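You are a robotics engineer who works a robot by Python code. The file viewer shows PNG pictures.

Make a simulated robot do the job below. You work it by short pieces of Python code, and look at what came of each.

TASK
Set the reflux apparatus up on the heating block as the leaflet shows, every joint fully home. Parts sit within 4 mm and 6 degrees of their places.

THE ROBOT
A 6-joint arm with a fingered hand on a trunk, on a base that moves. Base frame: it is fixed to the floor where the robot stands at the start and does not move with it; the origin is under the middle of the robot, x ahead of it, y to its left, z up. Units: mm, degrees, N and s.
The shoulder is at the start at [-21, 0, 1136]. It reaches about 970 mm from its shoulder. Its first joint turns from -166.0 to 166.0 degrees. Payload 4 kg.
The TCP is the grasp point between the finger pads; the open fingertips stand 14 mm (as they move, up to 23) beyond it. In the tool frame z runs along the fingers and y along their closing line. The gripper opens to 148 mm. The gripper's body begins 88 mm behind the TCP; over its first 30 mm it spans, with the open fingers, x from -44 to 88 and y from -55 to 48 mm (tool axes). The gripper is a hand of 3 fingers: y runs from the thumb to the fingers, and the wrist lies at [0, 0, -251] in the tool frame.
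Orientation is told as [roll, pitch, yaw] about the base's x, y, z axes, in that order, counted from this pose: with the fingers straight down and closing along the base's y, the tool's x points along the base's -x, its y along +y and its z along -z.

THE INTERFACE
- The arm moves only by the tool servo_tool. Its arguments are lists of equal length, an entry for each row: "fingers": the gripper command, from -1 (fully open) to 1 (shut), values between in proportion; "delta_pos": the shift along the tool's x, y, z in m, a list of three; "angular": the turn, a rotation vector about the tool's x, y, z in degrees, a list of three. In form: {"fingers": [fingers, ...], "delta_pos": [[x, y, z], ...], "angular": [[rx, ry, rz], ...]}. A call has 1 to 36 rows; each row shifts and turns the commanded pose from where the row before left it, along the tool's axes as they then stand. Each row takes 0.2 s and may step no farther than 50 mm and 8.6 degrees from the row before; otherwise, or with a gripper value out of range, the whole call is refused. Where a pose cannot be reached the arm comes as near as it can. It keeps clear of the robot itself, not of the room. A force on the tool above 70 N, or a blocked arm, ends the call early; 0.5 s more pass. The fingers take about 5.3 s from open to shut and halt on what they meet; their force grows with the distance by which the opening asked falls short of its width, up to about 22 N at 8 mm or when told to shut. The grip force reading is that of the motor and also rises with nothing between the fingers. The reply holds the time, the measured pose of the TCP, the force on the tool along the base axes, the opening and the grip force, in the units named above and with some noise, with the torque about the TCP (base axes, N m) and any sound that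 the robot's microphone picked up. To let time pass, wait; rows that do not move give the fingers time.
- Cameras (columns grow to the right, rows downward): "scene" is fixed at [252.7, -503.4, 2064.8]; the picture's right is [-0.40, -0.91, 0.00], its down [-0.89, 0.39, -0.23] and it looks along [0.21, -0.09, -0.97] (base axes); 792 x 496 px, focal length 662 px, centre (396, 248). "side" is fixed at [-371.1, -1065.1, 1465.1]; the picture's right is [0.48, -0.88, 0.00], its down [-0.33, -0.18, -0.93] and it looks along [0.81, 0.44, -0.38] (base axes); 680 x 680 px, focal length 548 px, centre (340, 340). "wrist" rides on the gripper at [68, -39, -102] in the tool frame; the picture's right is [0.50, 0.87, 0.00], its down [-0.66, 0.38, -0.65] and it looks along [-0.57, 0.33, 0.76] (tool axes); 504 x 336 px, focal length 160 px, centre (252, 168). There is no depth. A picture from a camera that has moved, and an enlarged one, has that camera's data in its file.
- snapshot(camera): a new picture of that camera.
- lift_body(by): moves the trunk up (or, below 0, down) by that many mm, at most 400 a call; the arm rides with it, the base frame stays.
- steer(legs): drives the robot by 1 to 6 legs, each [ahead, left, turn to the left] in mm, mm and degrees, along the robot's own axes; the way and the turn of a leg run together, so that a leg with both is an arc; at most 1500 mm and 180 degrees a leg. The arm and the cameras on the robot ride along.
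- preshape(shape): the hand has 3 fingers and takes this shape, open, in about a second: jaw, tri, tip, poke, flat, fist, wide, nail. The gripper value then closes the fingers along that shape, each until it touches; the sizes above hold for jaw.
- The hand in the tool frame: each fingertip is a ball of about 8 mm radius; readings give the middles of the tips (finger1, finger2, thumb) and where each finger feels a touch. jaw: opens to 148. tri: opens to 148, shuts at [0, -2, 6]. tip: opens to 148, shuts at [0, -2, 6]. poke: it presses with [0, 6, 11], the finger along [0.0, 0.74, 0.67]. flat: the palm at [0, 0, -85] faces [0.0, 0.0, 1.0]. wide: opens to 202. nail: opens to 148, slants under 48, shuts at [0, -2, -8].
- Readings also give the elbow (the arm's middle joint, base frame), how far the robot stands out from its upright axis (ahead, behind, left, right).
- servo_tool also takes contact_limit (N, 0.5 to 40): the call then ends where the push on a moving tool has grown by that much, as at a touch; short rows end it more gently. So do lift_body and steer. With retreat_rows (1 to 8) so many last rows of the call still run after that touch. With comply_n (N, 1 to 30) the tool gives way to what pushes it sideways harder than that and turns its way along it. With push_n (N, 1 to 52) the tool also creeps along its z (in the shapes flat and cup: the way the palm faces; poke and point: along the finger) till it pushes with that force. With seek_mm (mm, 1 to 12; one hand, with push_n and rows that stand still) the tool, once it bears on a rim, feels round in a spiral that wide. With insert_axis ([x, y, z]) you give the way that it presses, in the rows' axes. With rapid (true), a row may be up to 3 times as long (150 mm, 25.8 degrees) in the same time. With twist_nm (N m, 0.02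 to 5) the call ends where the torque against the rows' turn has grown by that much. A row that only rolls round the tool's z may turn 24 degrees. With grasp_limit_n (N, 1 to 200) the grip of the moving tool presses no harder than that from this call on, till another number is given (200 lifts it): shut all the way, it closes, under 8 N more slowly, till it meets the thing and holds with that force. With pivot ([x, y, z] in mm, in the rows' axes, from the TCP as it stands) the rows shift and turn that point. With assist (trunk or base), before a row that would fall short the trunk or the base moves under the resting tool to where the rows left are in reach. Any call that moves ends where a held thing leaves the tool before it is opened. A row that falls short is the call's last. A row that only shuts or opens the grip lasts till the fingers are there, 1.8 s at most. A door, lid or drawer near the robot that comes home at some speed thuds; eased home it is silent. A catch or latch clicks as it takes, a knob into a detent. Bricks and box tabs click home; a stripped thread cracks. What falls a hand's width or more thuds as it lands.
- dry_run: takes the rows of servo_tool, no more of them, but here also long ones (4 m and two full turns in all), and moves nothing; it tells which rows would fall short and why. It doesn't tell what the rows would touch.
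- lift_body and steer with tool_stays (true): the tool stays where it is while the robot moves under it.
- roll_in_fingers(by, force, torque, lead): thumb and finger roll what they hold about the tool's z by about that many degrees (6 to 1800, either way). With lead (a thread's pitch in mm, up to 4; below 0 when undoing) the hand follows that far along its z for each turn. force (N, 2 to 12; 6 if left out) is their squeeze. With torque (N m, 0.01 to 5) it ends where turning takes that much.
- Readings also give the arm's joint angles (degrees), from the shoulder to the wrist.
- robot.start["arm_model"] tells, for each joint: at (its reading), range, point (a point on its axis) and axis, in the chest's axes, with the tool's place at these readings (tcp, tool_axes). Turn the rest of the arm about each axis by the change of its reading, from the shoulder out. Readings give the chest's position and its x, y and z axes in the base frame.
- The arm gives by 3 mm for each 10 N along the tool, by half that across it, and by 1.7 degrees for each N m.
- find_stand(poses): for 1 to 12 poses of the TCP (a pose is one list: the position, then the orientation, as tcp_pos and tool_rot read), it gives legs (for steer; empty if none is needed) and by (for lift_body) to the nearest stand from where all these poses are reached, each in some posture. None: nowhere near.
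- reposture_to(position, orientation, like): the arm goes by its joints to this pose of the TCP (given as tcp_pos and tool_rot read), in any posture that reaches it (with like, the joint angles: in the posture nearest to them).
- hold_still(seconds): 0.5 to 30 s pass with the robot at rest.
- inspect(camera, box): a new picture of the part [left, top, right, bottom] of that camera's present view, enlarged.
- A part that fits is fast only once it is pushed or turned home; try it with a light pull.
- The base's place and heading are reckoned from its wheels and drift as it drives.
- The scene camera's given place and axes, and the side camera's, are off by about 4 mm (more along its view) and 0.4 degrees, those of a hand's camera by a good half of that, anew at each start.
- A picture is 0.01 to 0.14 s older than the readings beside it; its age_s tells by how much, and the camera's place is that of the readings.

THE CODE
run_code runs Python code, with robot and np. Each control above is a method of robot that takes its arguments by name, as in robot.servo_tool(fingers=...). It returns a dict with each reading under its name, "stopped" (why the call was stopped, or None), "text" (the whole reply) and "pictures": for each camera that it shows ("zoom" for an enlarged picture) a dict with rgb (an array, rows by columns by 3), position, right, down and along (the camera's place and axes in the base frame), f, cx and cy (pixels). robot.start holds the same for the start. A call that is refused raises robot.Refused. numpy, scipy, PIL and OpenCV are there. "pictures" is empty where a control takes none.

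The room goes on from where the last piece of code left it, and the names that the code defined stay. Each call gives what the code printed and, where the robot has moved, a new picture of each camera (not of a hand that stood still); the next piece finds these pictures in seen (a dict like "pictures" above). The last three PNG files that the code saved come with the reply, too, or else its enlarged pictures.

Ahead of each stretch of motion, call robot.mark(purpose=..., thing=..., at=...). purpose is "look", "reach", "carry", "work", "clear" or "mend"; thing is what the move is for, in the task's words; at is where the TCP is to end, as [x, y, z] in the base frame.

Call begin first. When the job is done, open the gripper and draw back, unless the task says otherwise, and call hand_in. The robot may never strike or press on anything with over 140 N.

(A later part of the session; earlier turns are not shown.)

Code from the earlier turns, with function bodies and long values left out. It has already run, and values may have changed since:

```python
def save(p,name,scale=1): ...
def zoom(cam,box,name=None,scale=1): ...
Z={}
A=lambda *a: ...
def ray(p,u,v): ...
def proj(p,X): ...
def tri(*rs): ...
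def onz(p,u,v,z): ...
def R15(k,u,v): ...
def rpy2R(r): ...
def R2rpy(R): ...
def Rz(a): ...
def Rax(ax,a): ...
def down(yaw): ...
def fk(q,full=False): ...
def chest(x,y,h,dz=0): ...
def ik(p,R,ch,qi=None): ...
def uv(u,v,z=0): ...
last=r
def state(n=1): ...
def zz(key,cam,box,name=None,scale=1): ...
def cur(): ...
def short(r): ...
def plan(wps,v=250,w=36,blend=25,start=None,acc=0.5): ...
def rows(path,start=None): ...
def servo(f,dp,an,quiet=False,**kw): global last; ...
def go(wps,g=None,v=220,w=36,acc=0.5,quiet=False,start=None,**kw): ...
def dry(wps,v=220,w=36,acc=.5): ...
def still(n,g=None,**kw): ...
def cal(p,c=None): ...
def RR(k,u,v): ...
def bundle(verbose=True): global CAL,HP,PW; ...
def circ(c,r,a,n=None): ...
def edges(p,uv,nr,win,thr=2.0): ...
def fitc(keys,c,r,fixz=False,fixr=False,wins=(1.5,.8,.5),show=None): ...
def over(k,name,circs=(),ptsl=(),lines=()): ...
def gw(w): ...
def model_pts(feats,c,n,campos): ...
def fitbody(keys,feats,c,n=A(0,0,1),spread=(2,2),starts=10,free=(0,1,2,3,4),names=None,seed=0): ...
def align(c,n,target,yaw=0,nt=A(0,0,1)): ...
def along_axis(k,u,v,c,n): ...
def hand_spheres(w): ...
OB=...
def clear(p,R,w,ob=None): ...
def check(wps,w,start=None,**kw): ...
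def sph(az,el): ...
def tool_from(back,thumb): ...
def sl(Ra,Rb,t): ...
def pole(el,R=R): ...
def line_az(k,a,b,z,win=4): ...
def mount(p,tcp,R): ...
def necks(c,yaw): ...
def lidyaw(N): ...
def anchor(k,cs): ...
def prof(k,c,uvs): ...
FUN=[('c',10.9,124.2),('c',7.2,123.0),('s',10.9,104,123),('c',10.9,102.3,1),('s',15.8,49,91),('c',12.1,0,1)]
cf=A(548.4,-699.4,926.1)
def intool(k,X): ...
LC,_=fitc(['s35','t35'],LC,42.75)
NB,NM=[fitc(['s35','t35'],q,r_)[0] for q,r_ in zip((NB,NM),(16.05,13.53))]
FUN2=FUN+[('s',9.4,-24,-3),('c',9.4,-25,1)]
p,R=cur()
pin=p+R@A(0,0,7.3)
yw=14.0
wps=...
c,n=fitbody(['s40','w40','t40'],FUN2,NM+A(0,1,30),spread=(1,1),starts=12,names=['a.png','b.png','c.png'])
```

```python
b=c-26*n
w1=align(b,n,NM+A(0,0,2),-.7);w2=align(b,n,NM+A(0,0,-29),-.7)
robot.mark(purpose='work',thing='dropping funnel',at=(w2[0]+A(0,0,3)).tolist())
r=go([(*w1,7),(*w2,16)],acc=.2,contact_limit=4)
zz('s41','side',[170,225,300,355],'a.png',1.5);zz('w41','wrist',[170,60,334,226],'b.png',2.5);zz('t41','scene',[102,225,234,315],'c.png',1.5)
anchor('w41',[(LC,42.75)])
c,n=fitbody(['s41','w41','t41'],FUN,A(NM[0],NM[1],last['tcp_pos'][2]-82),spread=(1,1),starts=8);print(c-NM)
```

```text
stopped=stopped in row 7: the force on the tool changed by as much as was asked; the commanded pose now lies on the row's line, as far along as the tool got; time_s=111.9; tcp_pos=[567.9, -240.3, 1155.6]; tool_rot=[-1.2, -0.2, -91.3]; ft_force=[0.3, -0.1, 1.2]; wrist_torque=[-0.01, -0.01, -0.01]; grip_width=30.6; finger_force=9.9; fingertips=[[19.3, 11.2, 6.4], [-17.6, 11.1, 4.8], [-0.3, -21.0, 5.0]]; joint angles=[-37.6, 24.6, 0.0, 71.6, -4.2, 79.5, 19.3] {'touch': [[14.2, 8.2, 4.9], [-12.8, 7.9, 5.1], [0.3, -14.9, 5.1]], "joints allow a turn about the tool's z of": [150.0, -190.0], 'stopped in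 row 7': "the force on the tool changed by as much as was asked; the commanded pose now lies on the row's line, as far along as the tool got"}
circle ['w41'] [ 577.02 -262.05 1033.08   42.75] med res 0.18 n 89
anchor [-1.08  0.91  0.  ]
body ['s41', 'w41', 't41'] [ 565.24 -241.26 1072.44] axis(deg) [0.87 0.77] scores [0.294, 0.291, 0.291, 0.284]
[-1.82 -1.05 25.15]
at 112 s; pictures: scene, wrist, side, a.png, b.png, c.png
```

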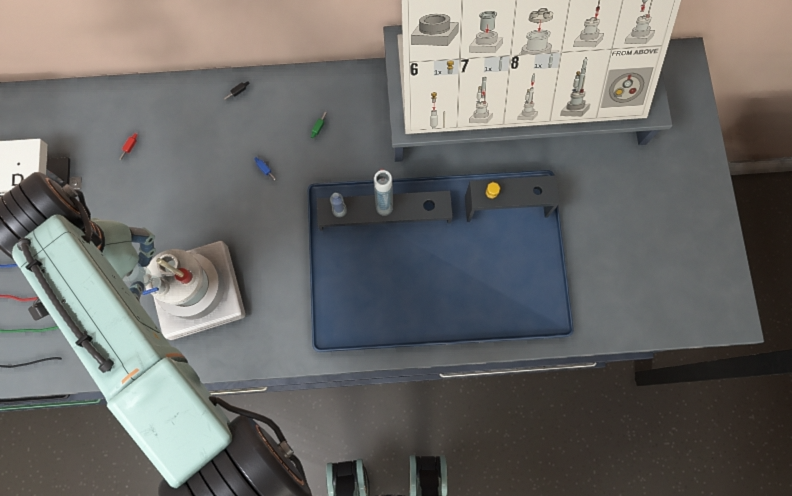

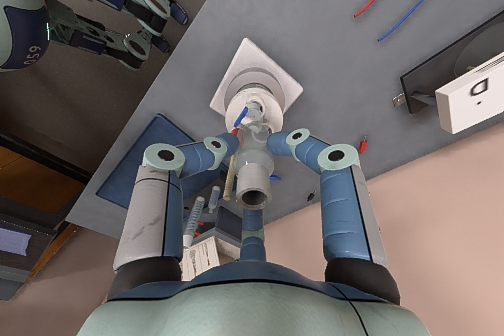

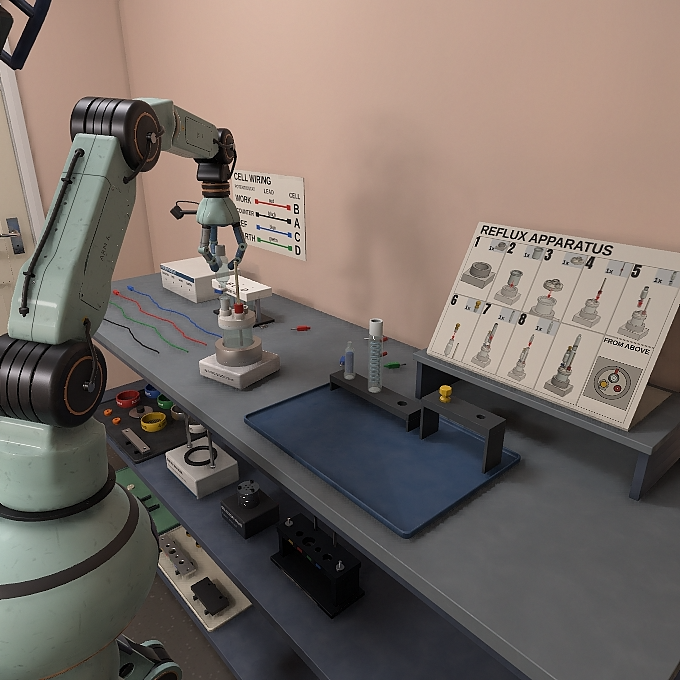

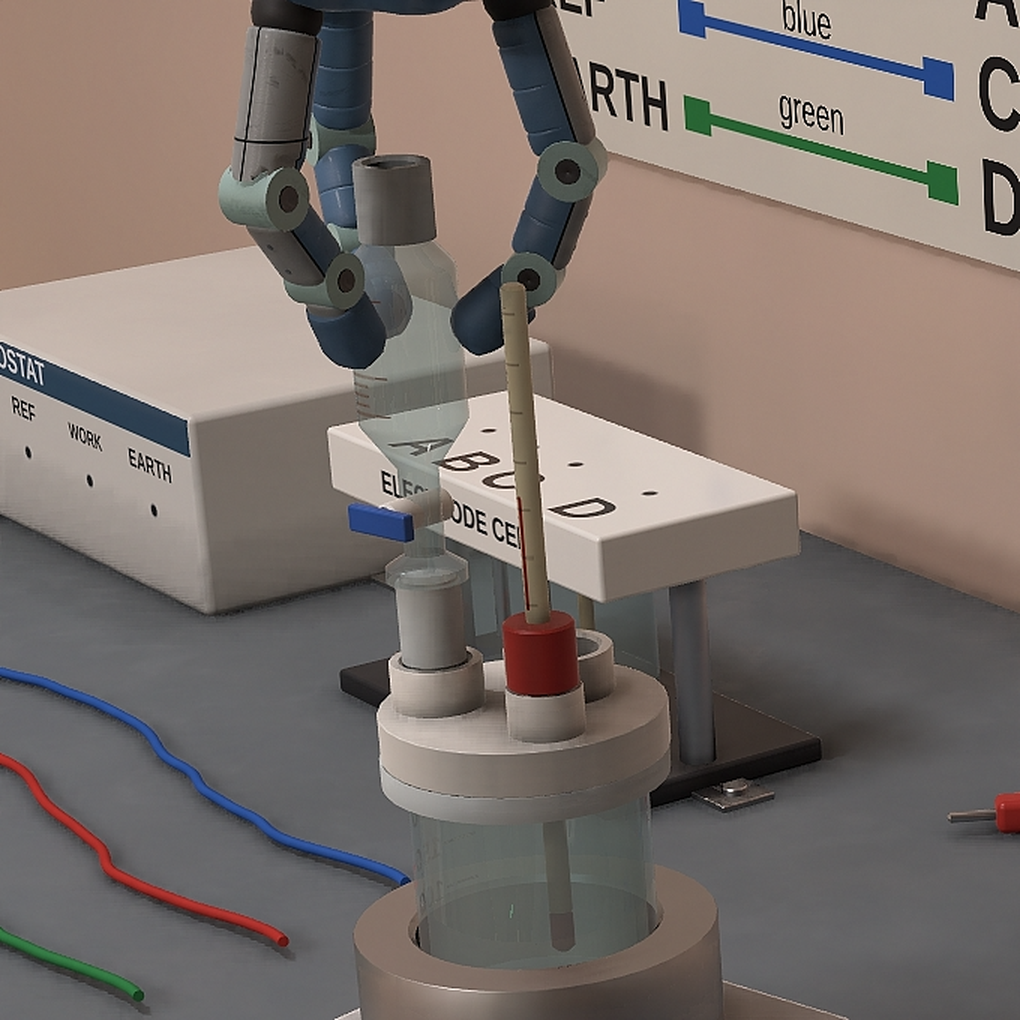

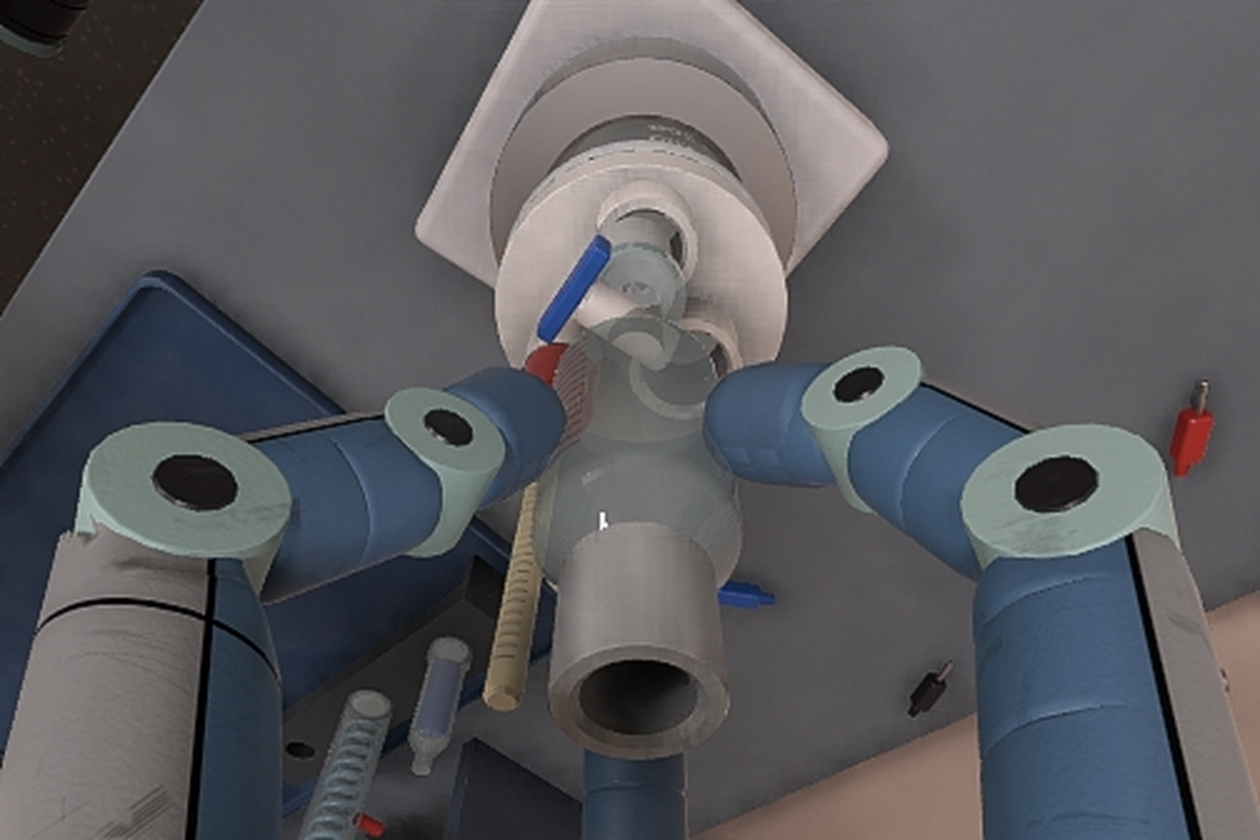

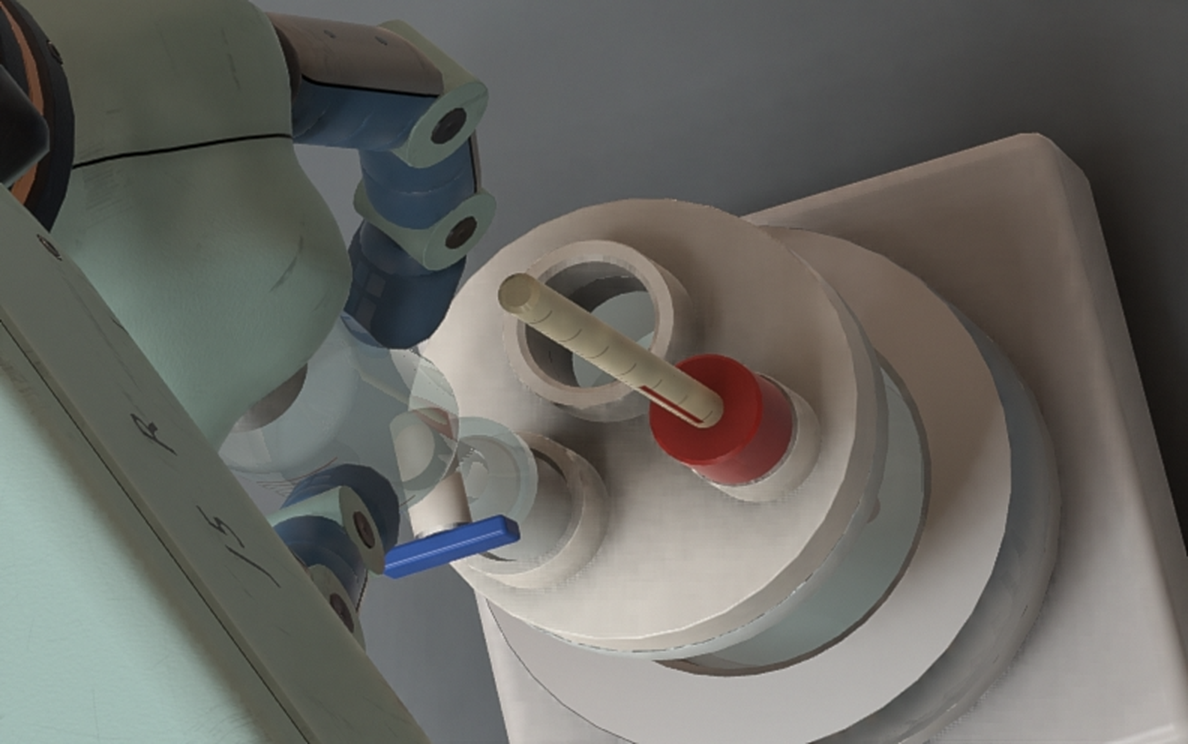

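```python
zz('w42','wrist',[212,80,296,136],'b.png',2.5)
anchor('w42',[(LC,42.75),(NM,13.53)])
c,n=fitbody(['s41','w41','t41','w42'],FUN2,c,n,spread=(.7,.6),starts=8);print(c-26*n-NM)
over('w42','b.png',[(NM,13.53),(NM,10.9),(c-25*n,9.4),(c,12.1)])
```

```text
circle ['w42'] [ 577.12 -262.13 1033.08   42.75] med res 0.09 n 74
circle ['w42'] [ 566.09 -239.37 1047.28   13.53] med res 0.06 n 90
anchor [-0.98  0.84  0.  ]
body ['s41', 'w41', 't41', 'w42'] [ 565.22 -241.44 1072.39] axis(deg) [0.86 0.83] scores [0.25, 0.25, 0.25, 0.25]
[-2.23 -1.59 -0.89]
at 112 s; pictures: b.png
```

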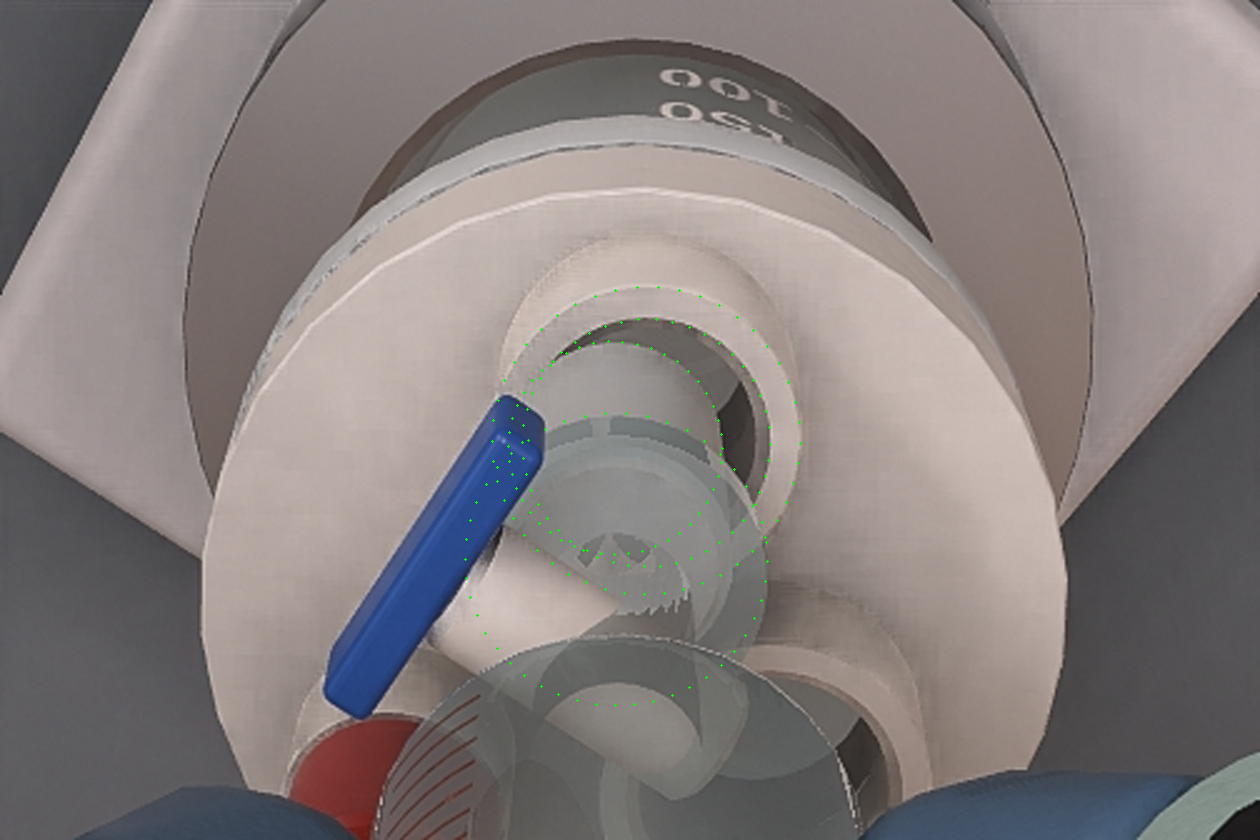

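```python
b=c-26*n
w1=align(b,n,NM+A(0,0,.4));w2=align(b,n,NM+A(0,0,-29.5))
r=go([(*w1,3),(*w2,16)],acc=.2,w=2.5,contact_limit=4)
zz('s43','side',[170,225,300,355],'a.png',1.5);zz('w43','wrist',[170,60,334,226],None,2.5);zz('w43b','wrist',[202,80,306,149],'b.png',2.5);zz('t43','scene',[102,225,234,315],'c.png',1.5)
anchor('w43b',[(LC,42.75),(NM,13.53)]);Z['w43']['position']=Z['w43b']['position']
c,n=fitbody(['s43','w43','w43b','t43'],FUN,A(NM[0],NM[1],last['tcp_pos'][2]-83),spread=(.8,.8),starts=8);print(c-NM)
```

```text
stopped=stopped in row 13: the force on the tool changed by as much as was asked; the commanded pose now lies on the row's line, as far along as the tool got; time_s=115.2; tcp_pos=[568.3, -240.3, 1130.3]; tool_rot=[-0.9, 0.5, -91.6]; ft_force=[0.3, 0.3, 1.5]; wrist_torque=[0.0, 0.01, 0.03]; grip_width=30.6; finger_force=9.5; fingertips=[[19.3, 11.2, 6.4], [-18.3, 10.1, 5.1], [-0.3, -21.0, 5.0]]; joint angles=[-37.1, 24.8, 0.0, 75.5, -3.6, 74.7, 19.3] {'touch': [[14.7, 7.8, 5.1], [-12.6, 8.5, 5.4], [0.4, -15.7, 4.4]], "joints allow a turn about the tool's z of": [150.0, -190.0], 'stopped in row 13': "the force on the tool changed by as much as was asked; the commanded pose now lies on the row's line, as far along as the tool got"}
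circle ['w43b'] [ 578.8  -262.39 1033.08   42.75] med res 0.08 n 70
circle ['w43b'] [ 567.87 -241.28 1047.28   13.53] med res 0.14 n 53
anchor [ 0.76 -0.25  0.  ]
body ['s43', 'w43', 'w43b', 't43'] [ 567.67 -240.95 1046.45] axis(deg) [-0.42  0.45] scores [0.226, 0.226, 0.226, 0.226]
[ 0.61 -0.74 -0.84]
at 115 s; pictures: scene, wrist, side, a.png, b.png, c.png
```

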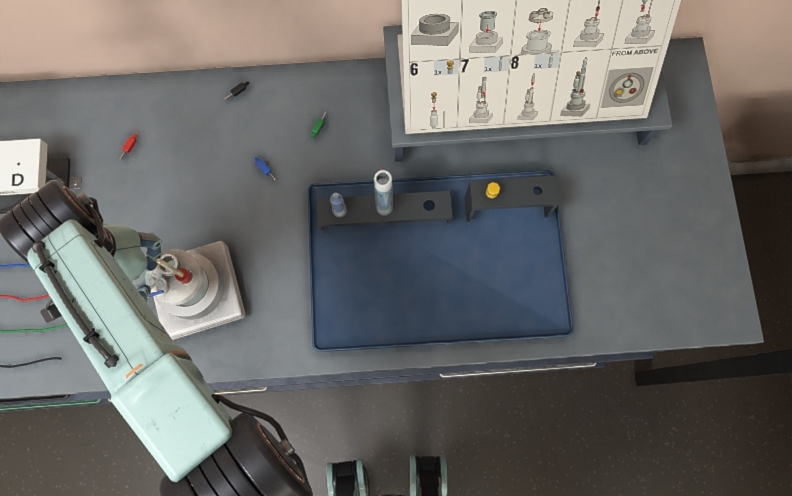

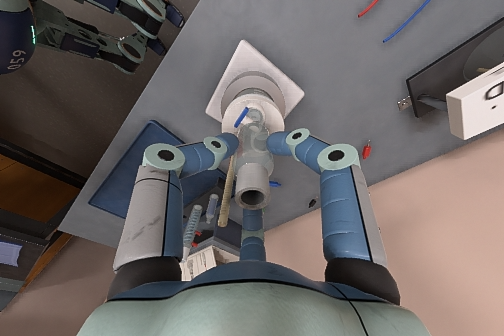

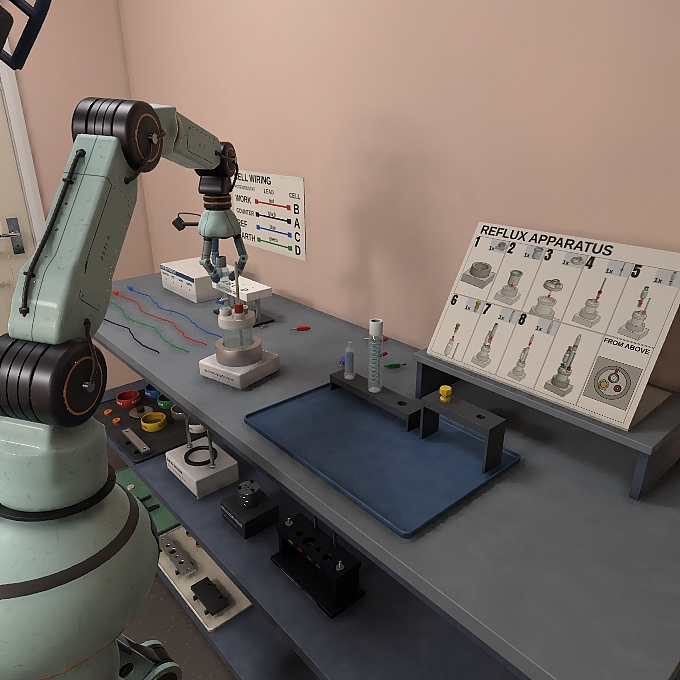

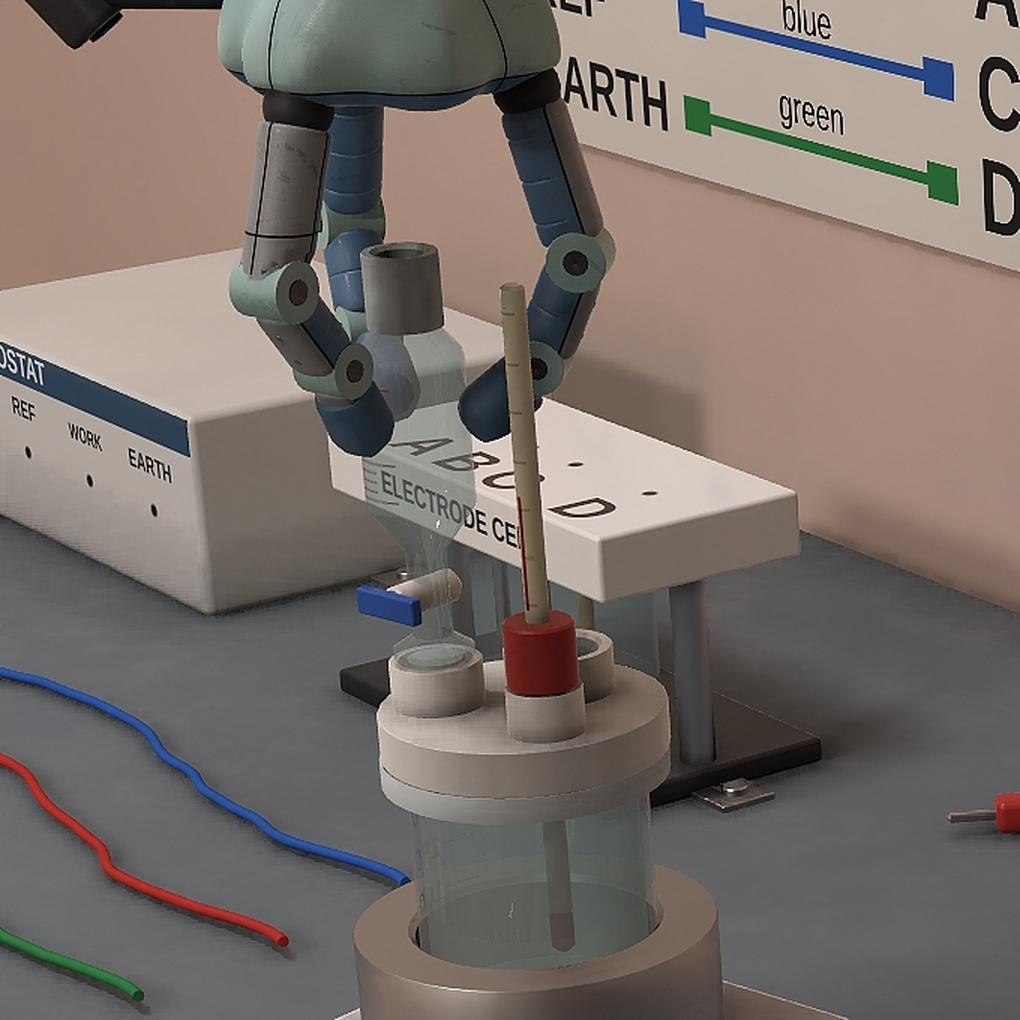

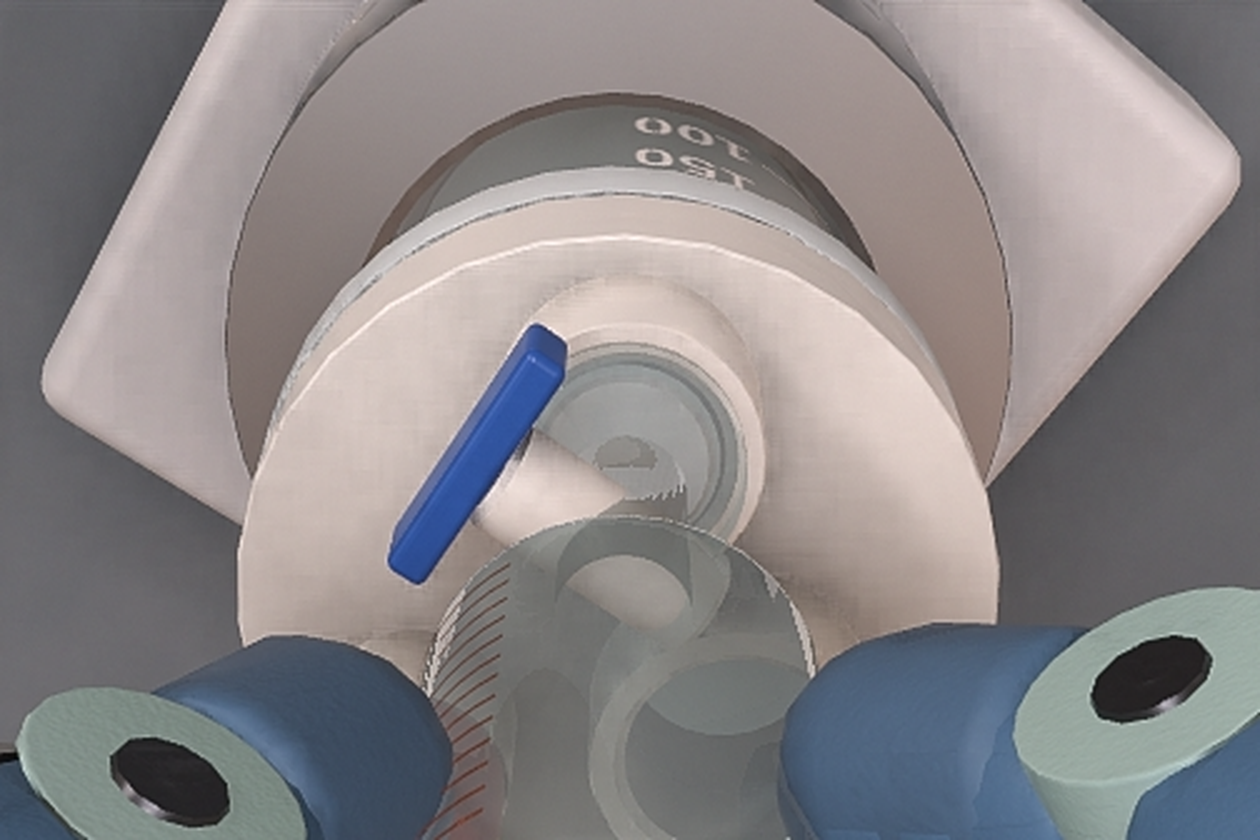

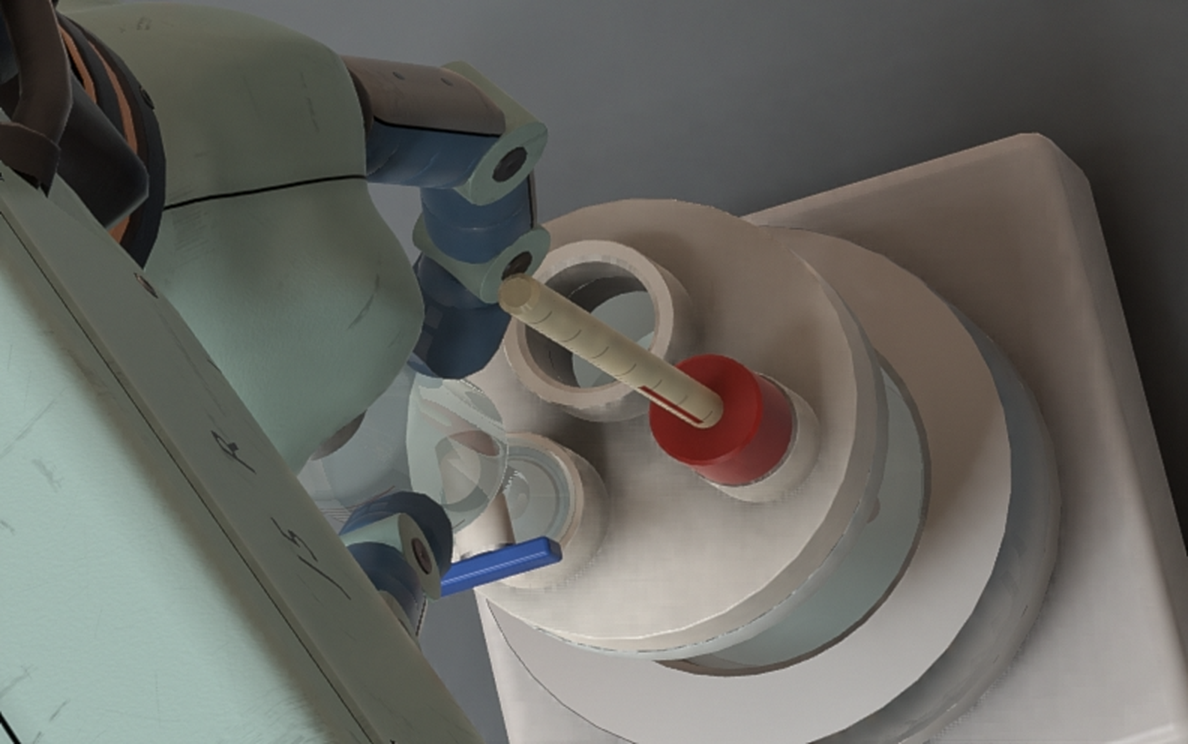

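```python
print('tap',line_az('t43',(448,593),(552,563),1065,2))
ST=PW['stop_top'].copy()
print([(a,round(b-50,1)) for a,b in prof('s_rack2',ST,[(389,155),(387,192),(358,212),(357,228),(376,247),(375,262)])])
P=np.array([onz(cal(Z['t26']),u/1.5,v/1.5,1000.5) for u,v in [(119,379),(163,392),(183,432),(169,473),(129,490),(85,475),(67,437),(79,396)]]);ST[:2]=P.mean(0)[:2];print(ST,np.linalg.norm(P[:,:2]-ST[:2],axis=1))
OB['fun']=((NM[0],NM[1]),16,1140);OB['funtop']=((NM[0],NM[1]),11,1172)
p,R=cur()
robot.mark(purpose='clear',thing='dropping funnel',at=(p+A(0,0,72)).tolist())
r=still(2,gw(44))
assert r['grip_width']>40
p,R=cur();Rs=down(-88);pg=A(ST[0],ST[1],991.5)
wps=[(p+A(-1,0,76),None,100),(A(535,-480,1190),sl(R,Rs,.5)),(pg+A(-10,50,105),Rs),(pg+A(0,0,60),Rs,130),(pg+A(0,0,24),Rs,70)]
check(wps,lambda i:44)
robot.mark(purpose='reach',thing='yellow stopper',at=pg.tolist())
r=go(wps,g=lambda i,n,q: gw(44) if i<8 else gw(34))
zz('s44','side',[395,335,495,435],'a.png',1.5);zz('w44','wrist',[190,100,316,184],'b.png',2.5)
```

```text
tap -6.575653
[(10.9, 25.0), (11.1, 16.8), (5.8, 11.8), (5.9, 8.2), (9.9, 4.4), (9.9, 1.0)]
[ 511.89 -797.75 1001.73] [10.91 11.25 11.03 11.13 10.98 11.07 10.76 11.15]
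stopped=None; time_s=116.4; tcp_pos=[568.3, -240.2, 1129.9]; tool_rot=[-0.9, 0.5, -91.6]; ft_force=[0.4, -0.4, 0.4]; wrist_torque=[-0.01, -0.02, 0.0]; grip_width=44.1; finger_force=0.0; fingertips=[[25.4, 14.6, 5.2], [-25.2, 15.3, 4.9], [0.6, -30.6, 6.1]]; joint angles=[-37.1, 24.8, 0.0, 75.6, -3.6, 74.7, 19.3] {'mean force': [0.14, 0.18, 0.67], "joints allow a turn about the tool's z of": [150.0, -190.0]}
23 rows; q end [ 20.54  40.98   0.    64.37   2.64  68.14 -43.56] max step [5.62 3.77 0.   3.88 0.59 3.01 6.01]
{'vessel': (86, 'finger', 0), 'ring': (156, 'finger', 0), 'base': (196, 'finger', 0), 'dry': (136, 'finger', 12), 'cond': (45, 'finger', 13), 'stop': (11, 'finger', 22), 'tray': (114, 'finger', 22), 'therm': (12, 'finger', 0), 'rack1': (145, 'finger', 22), 'rack1b': (114, 'finger', 22), 'necks': (71, 'finger', 0), 'cap': (51, 'finger', 0), 'fun': (4, 'finger', 0), 'funtop': (9, 'finger', 0)}
stopped=None; time_s=121.4; tcp_pos=[511.6, -798.7, 1014.4]; tool_rot=[0.3, 0.1, -87.9]; ft_force=[0.3, -0.5, -0.5]; wrist_torque=[0.03, 0.02, -0.02]; grip_width=34.2; finger_force=0.1; fingertips=[[21.7, 13.9, 6.5], [-21.9, 12.1, 5.5], [0.2, -25.7, 7.0]]; joint angles=[20.7, 41.0, 0.0, 64.7, 2.9, 67.6, -44.0] {"joints allow a turn about the tool's z of": [210.0, -120.0]}
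at 121 s; pictures: scene, wrist, side, a.png, b.png
```

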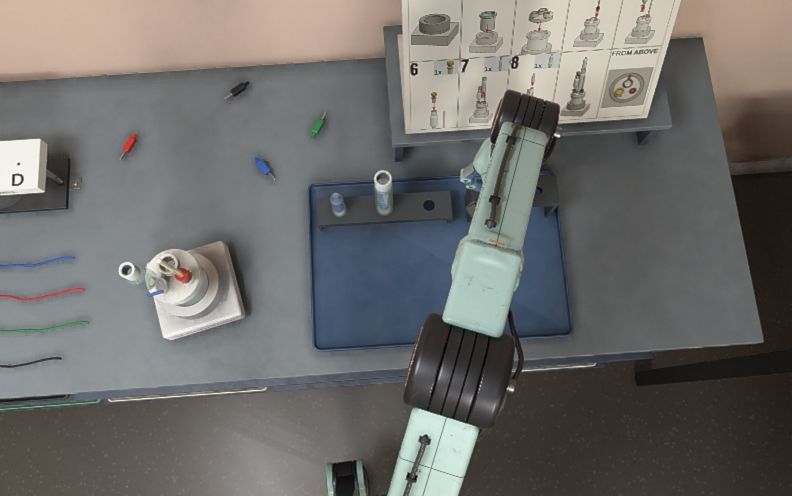

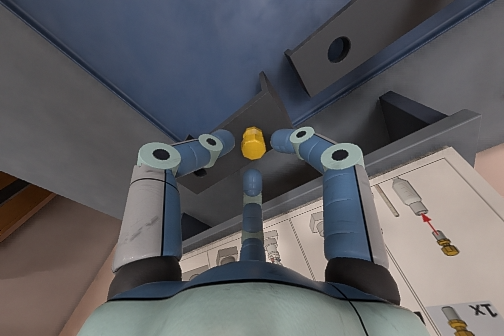

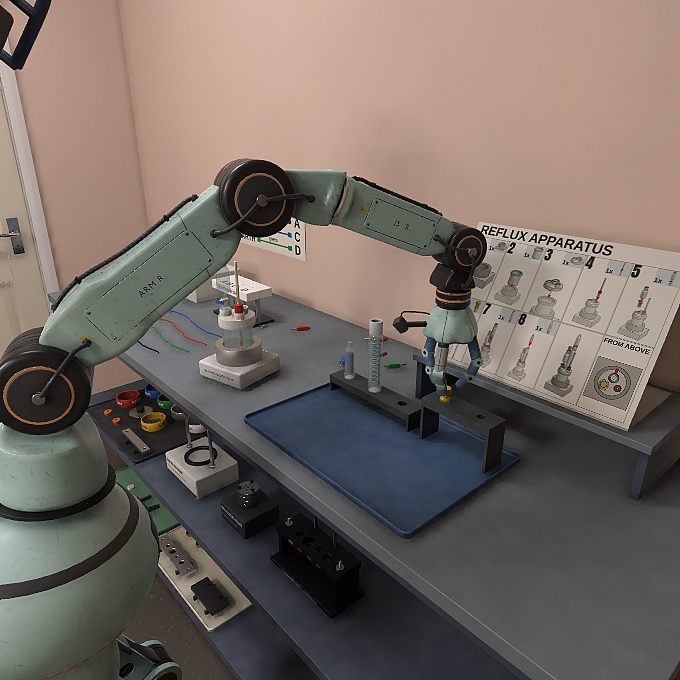

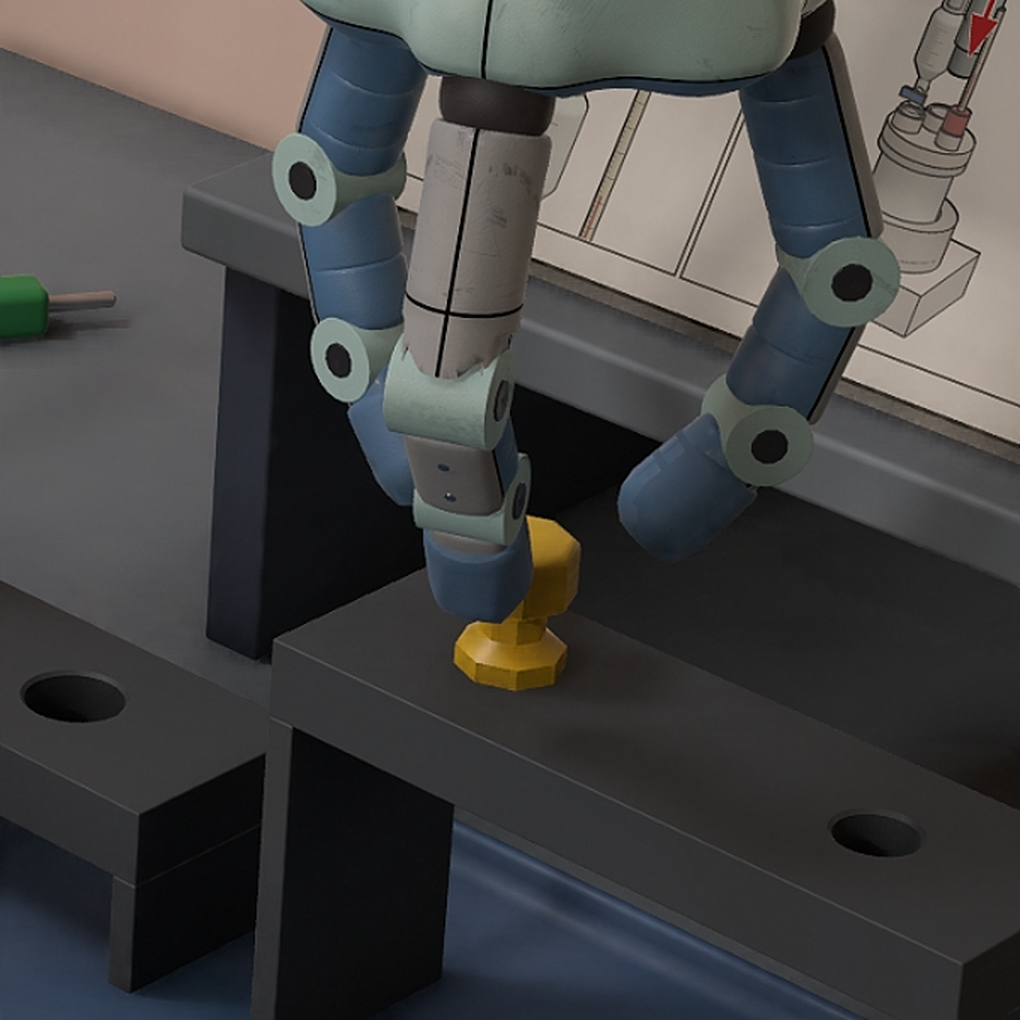

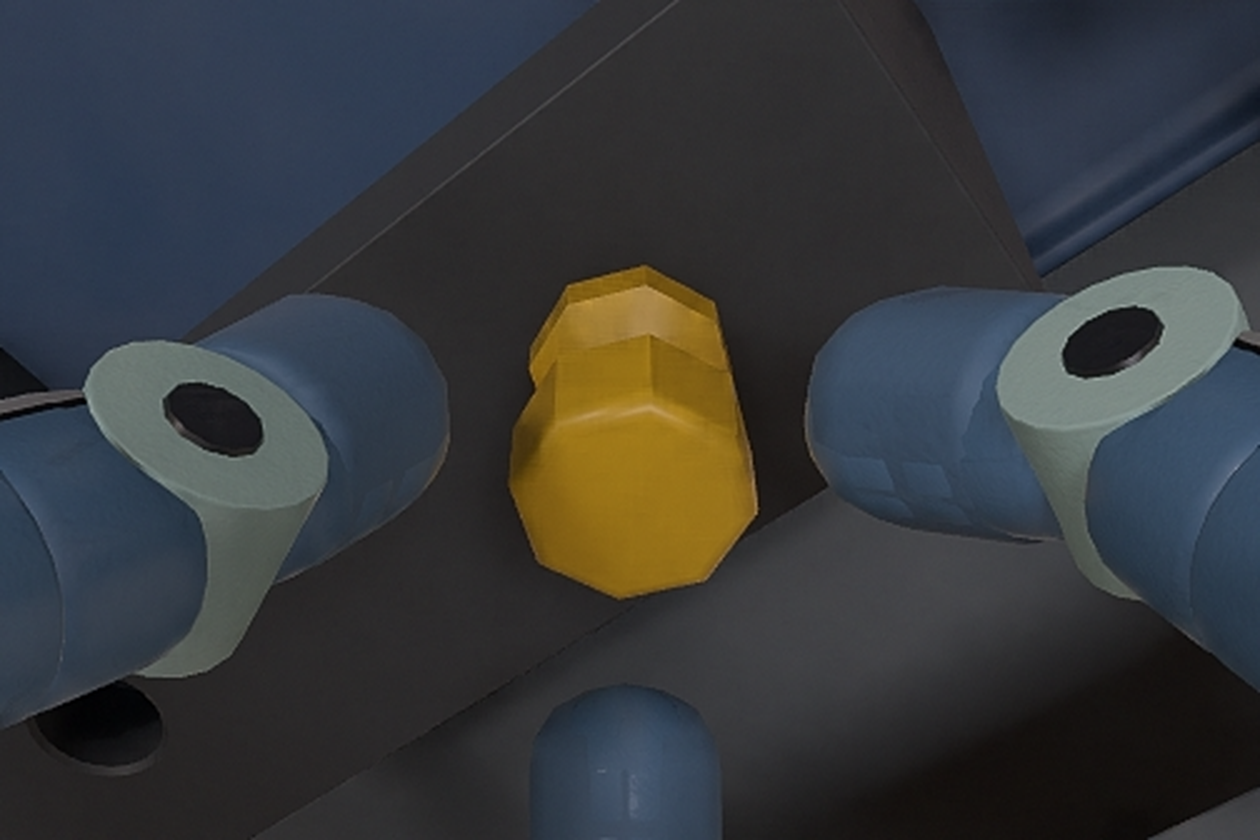

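```python
P=np.array([onz(cal(Z['w44']),u/2.5,v/2.5,1000.7) for u,v in [(653,403),(730,439),(759,511),(708,581),(621,600),(535,559),(509,483),(556,420)]]);c=P.mean(0);print(c,np.linalg.norm(P-c,axis=1),intool('w44',c))
zz('s45','side',[176,235,286,345],'b.png',1.5);zz('t45','scene',[98,235,230,318],'c.png',1.5)
LC,_=fitc(['s45','t45'],LC,42.75);NB,_=fitc(['s45','t45'],NB,16.05)
FT,_=fitc(['s45','t45'],NM+A(0,0,124.2),10.85)
p,R=cur();d=R@intool('w44',c);pg=A(p[0]+d[0],p[1]+d[1],992.0);print(pg)
r=go([(pg,Rs)],v=24,acc=.2,g=gw(30),contact_limit=3)
r=still(2,gw(19))
r=still(4,gw(9))
zz('s46','side',[395,335,495,435],None,1.5);zz('w46','wrist',[190,110,316,194],'a.png',2.5)
```

```text
[ 513.06 -798.24 1000.7 ] [10.06 10.34 11.03 11.02 10.91 10.79 11.01 10.62] [ 1.   -0.37 13.75]
circle ['s45', 't45'] [ 578.14 -262.99 1033.06   42.76] med res 0.08 n 214
circle ['s45', 't45'] [ 594.03 -264.81 1047.25   16.03] med res 0.09 n 174
circle ['s45', 't45'] [ 566.59 -240.59 1171.9    10.8 ] med res 0.05 n 151
[ 511.26 -797.69  992.  ]
stopped=None; time_s=123.0; tcp_pos=[512.3, -799.2, 991.9]; tool_rot=[0.3, 0.0, -87.9]; ft_force=[0.9, 0.3, -0.6]; wrist_torque=[-0.03, -0.02, 0.01]; grip_width=28.9; finger_force=0.0; fingertips=[[20.1, 9.9, 6.4], [-19.4, 10.5, 5.5], [0.3, -22.6, 5.6]]; joint angles=[20.6, 42.0, 0.0, 66.5, 3.0, 64.8, -44.0] {"joints allow a turn about the tool's z of": [210.0, -130.0]}
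stopped=None; time_s=124.1; tcp_pos=[512.4, -799.4, 992.0]; tool_rot=[0.3, 0.0, -87.9]; ft_force=[0.1, -0.2, 0.7]; wrist_torque=[0.01, 0.0, 0.0]; grip_width=20.0; finger_force=2.5; fingertips=[[12.6, 8.3, 3.9], [-13.6, 6.9, 5.1], [0.3, -15.2, 3.5]]; joint angles=[20.6, 42.0, 0.0, 66.5, 3.0, 64.8, -44.0] {'mean force': [0.13, 0.29, -0.05], 'touch': [[8.6, 5.6, 3.1], [-9.3, 5.9, 5.1], [-0.3, -11.3, 1.2]], "joints allow a turn about the tool's z of": [210.0, -130.0]}
stopped=None; time_s=125.1; tcp_pos=[512.5, -799.6, 991.9]; tool_rot=[0.3, 0.0, -87.9]; ft_force=[1.2, -1.6, -0.9]; wrist_torque=[-0.01, -0.01, 0.0]; grip_width=18.2; finger_force=10.0; fingertips=[[11.1, 5.5, 3.7], [-11.1, 6.8, 4.5], [-0.3, -14.2, 4.3]]; joint angles=[20.6, 42.0, 0.0, 66.5, 3.0, 64.7, -44.0] {'mean force': [0.75, -0.72, 0.09], 'touch': [[8.5, 4.9, 3.5], [-8.1, 4.5, 4.8], [0.2, -10.0, 1.8]], "joints allow a turn about the tool's z of": [210.0, -130.0]}
at 125 s; pictures: scene, wrist, side, b.png, c.png, a.png
```

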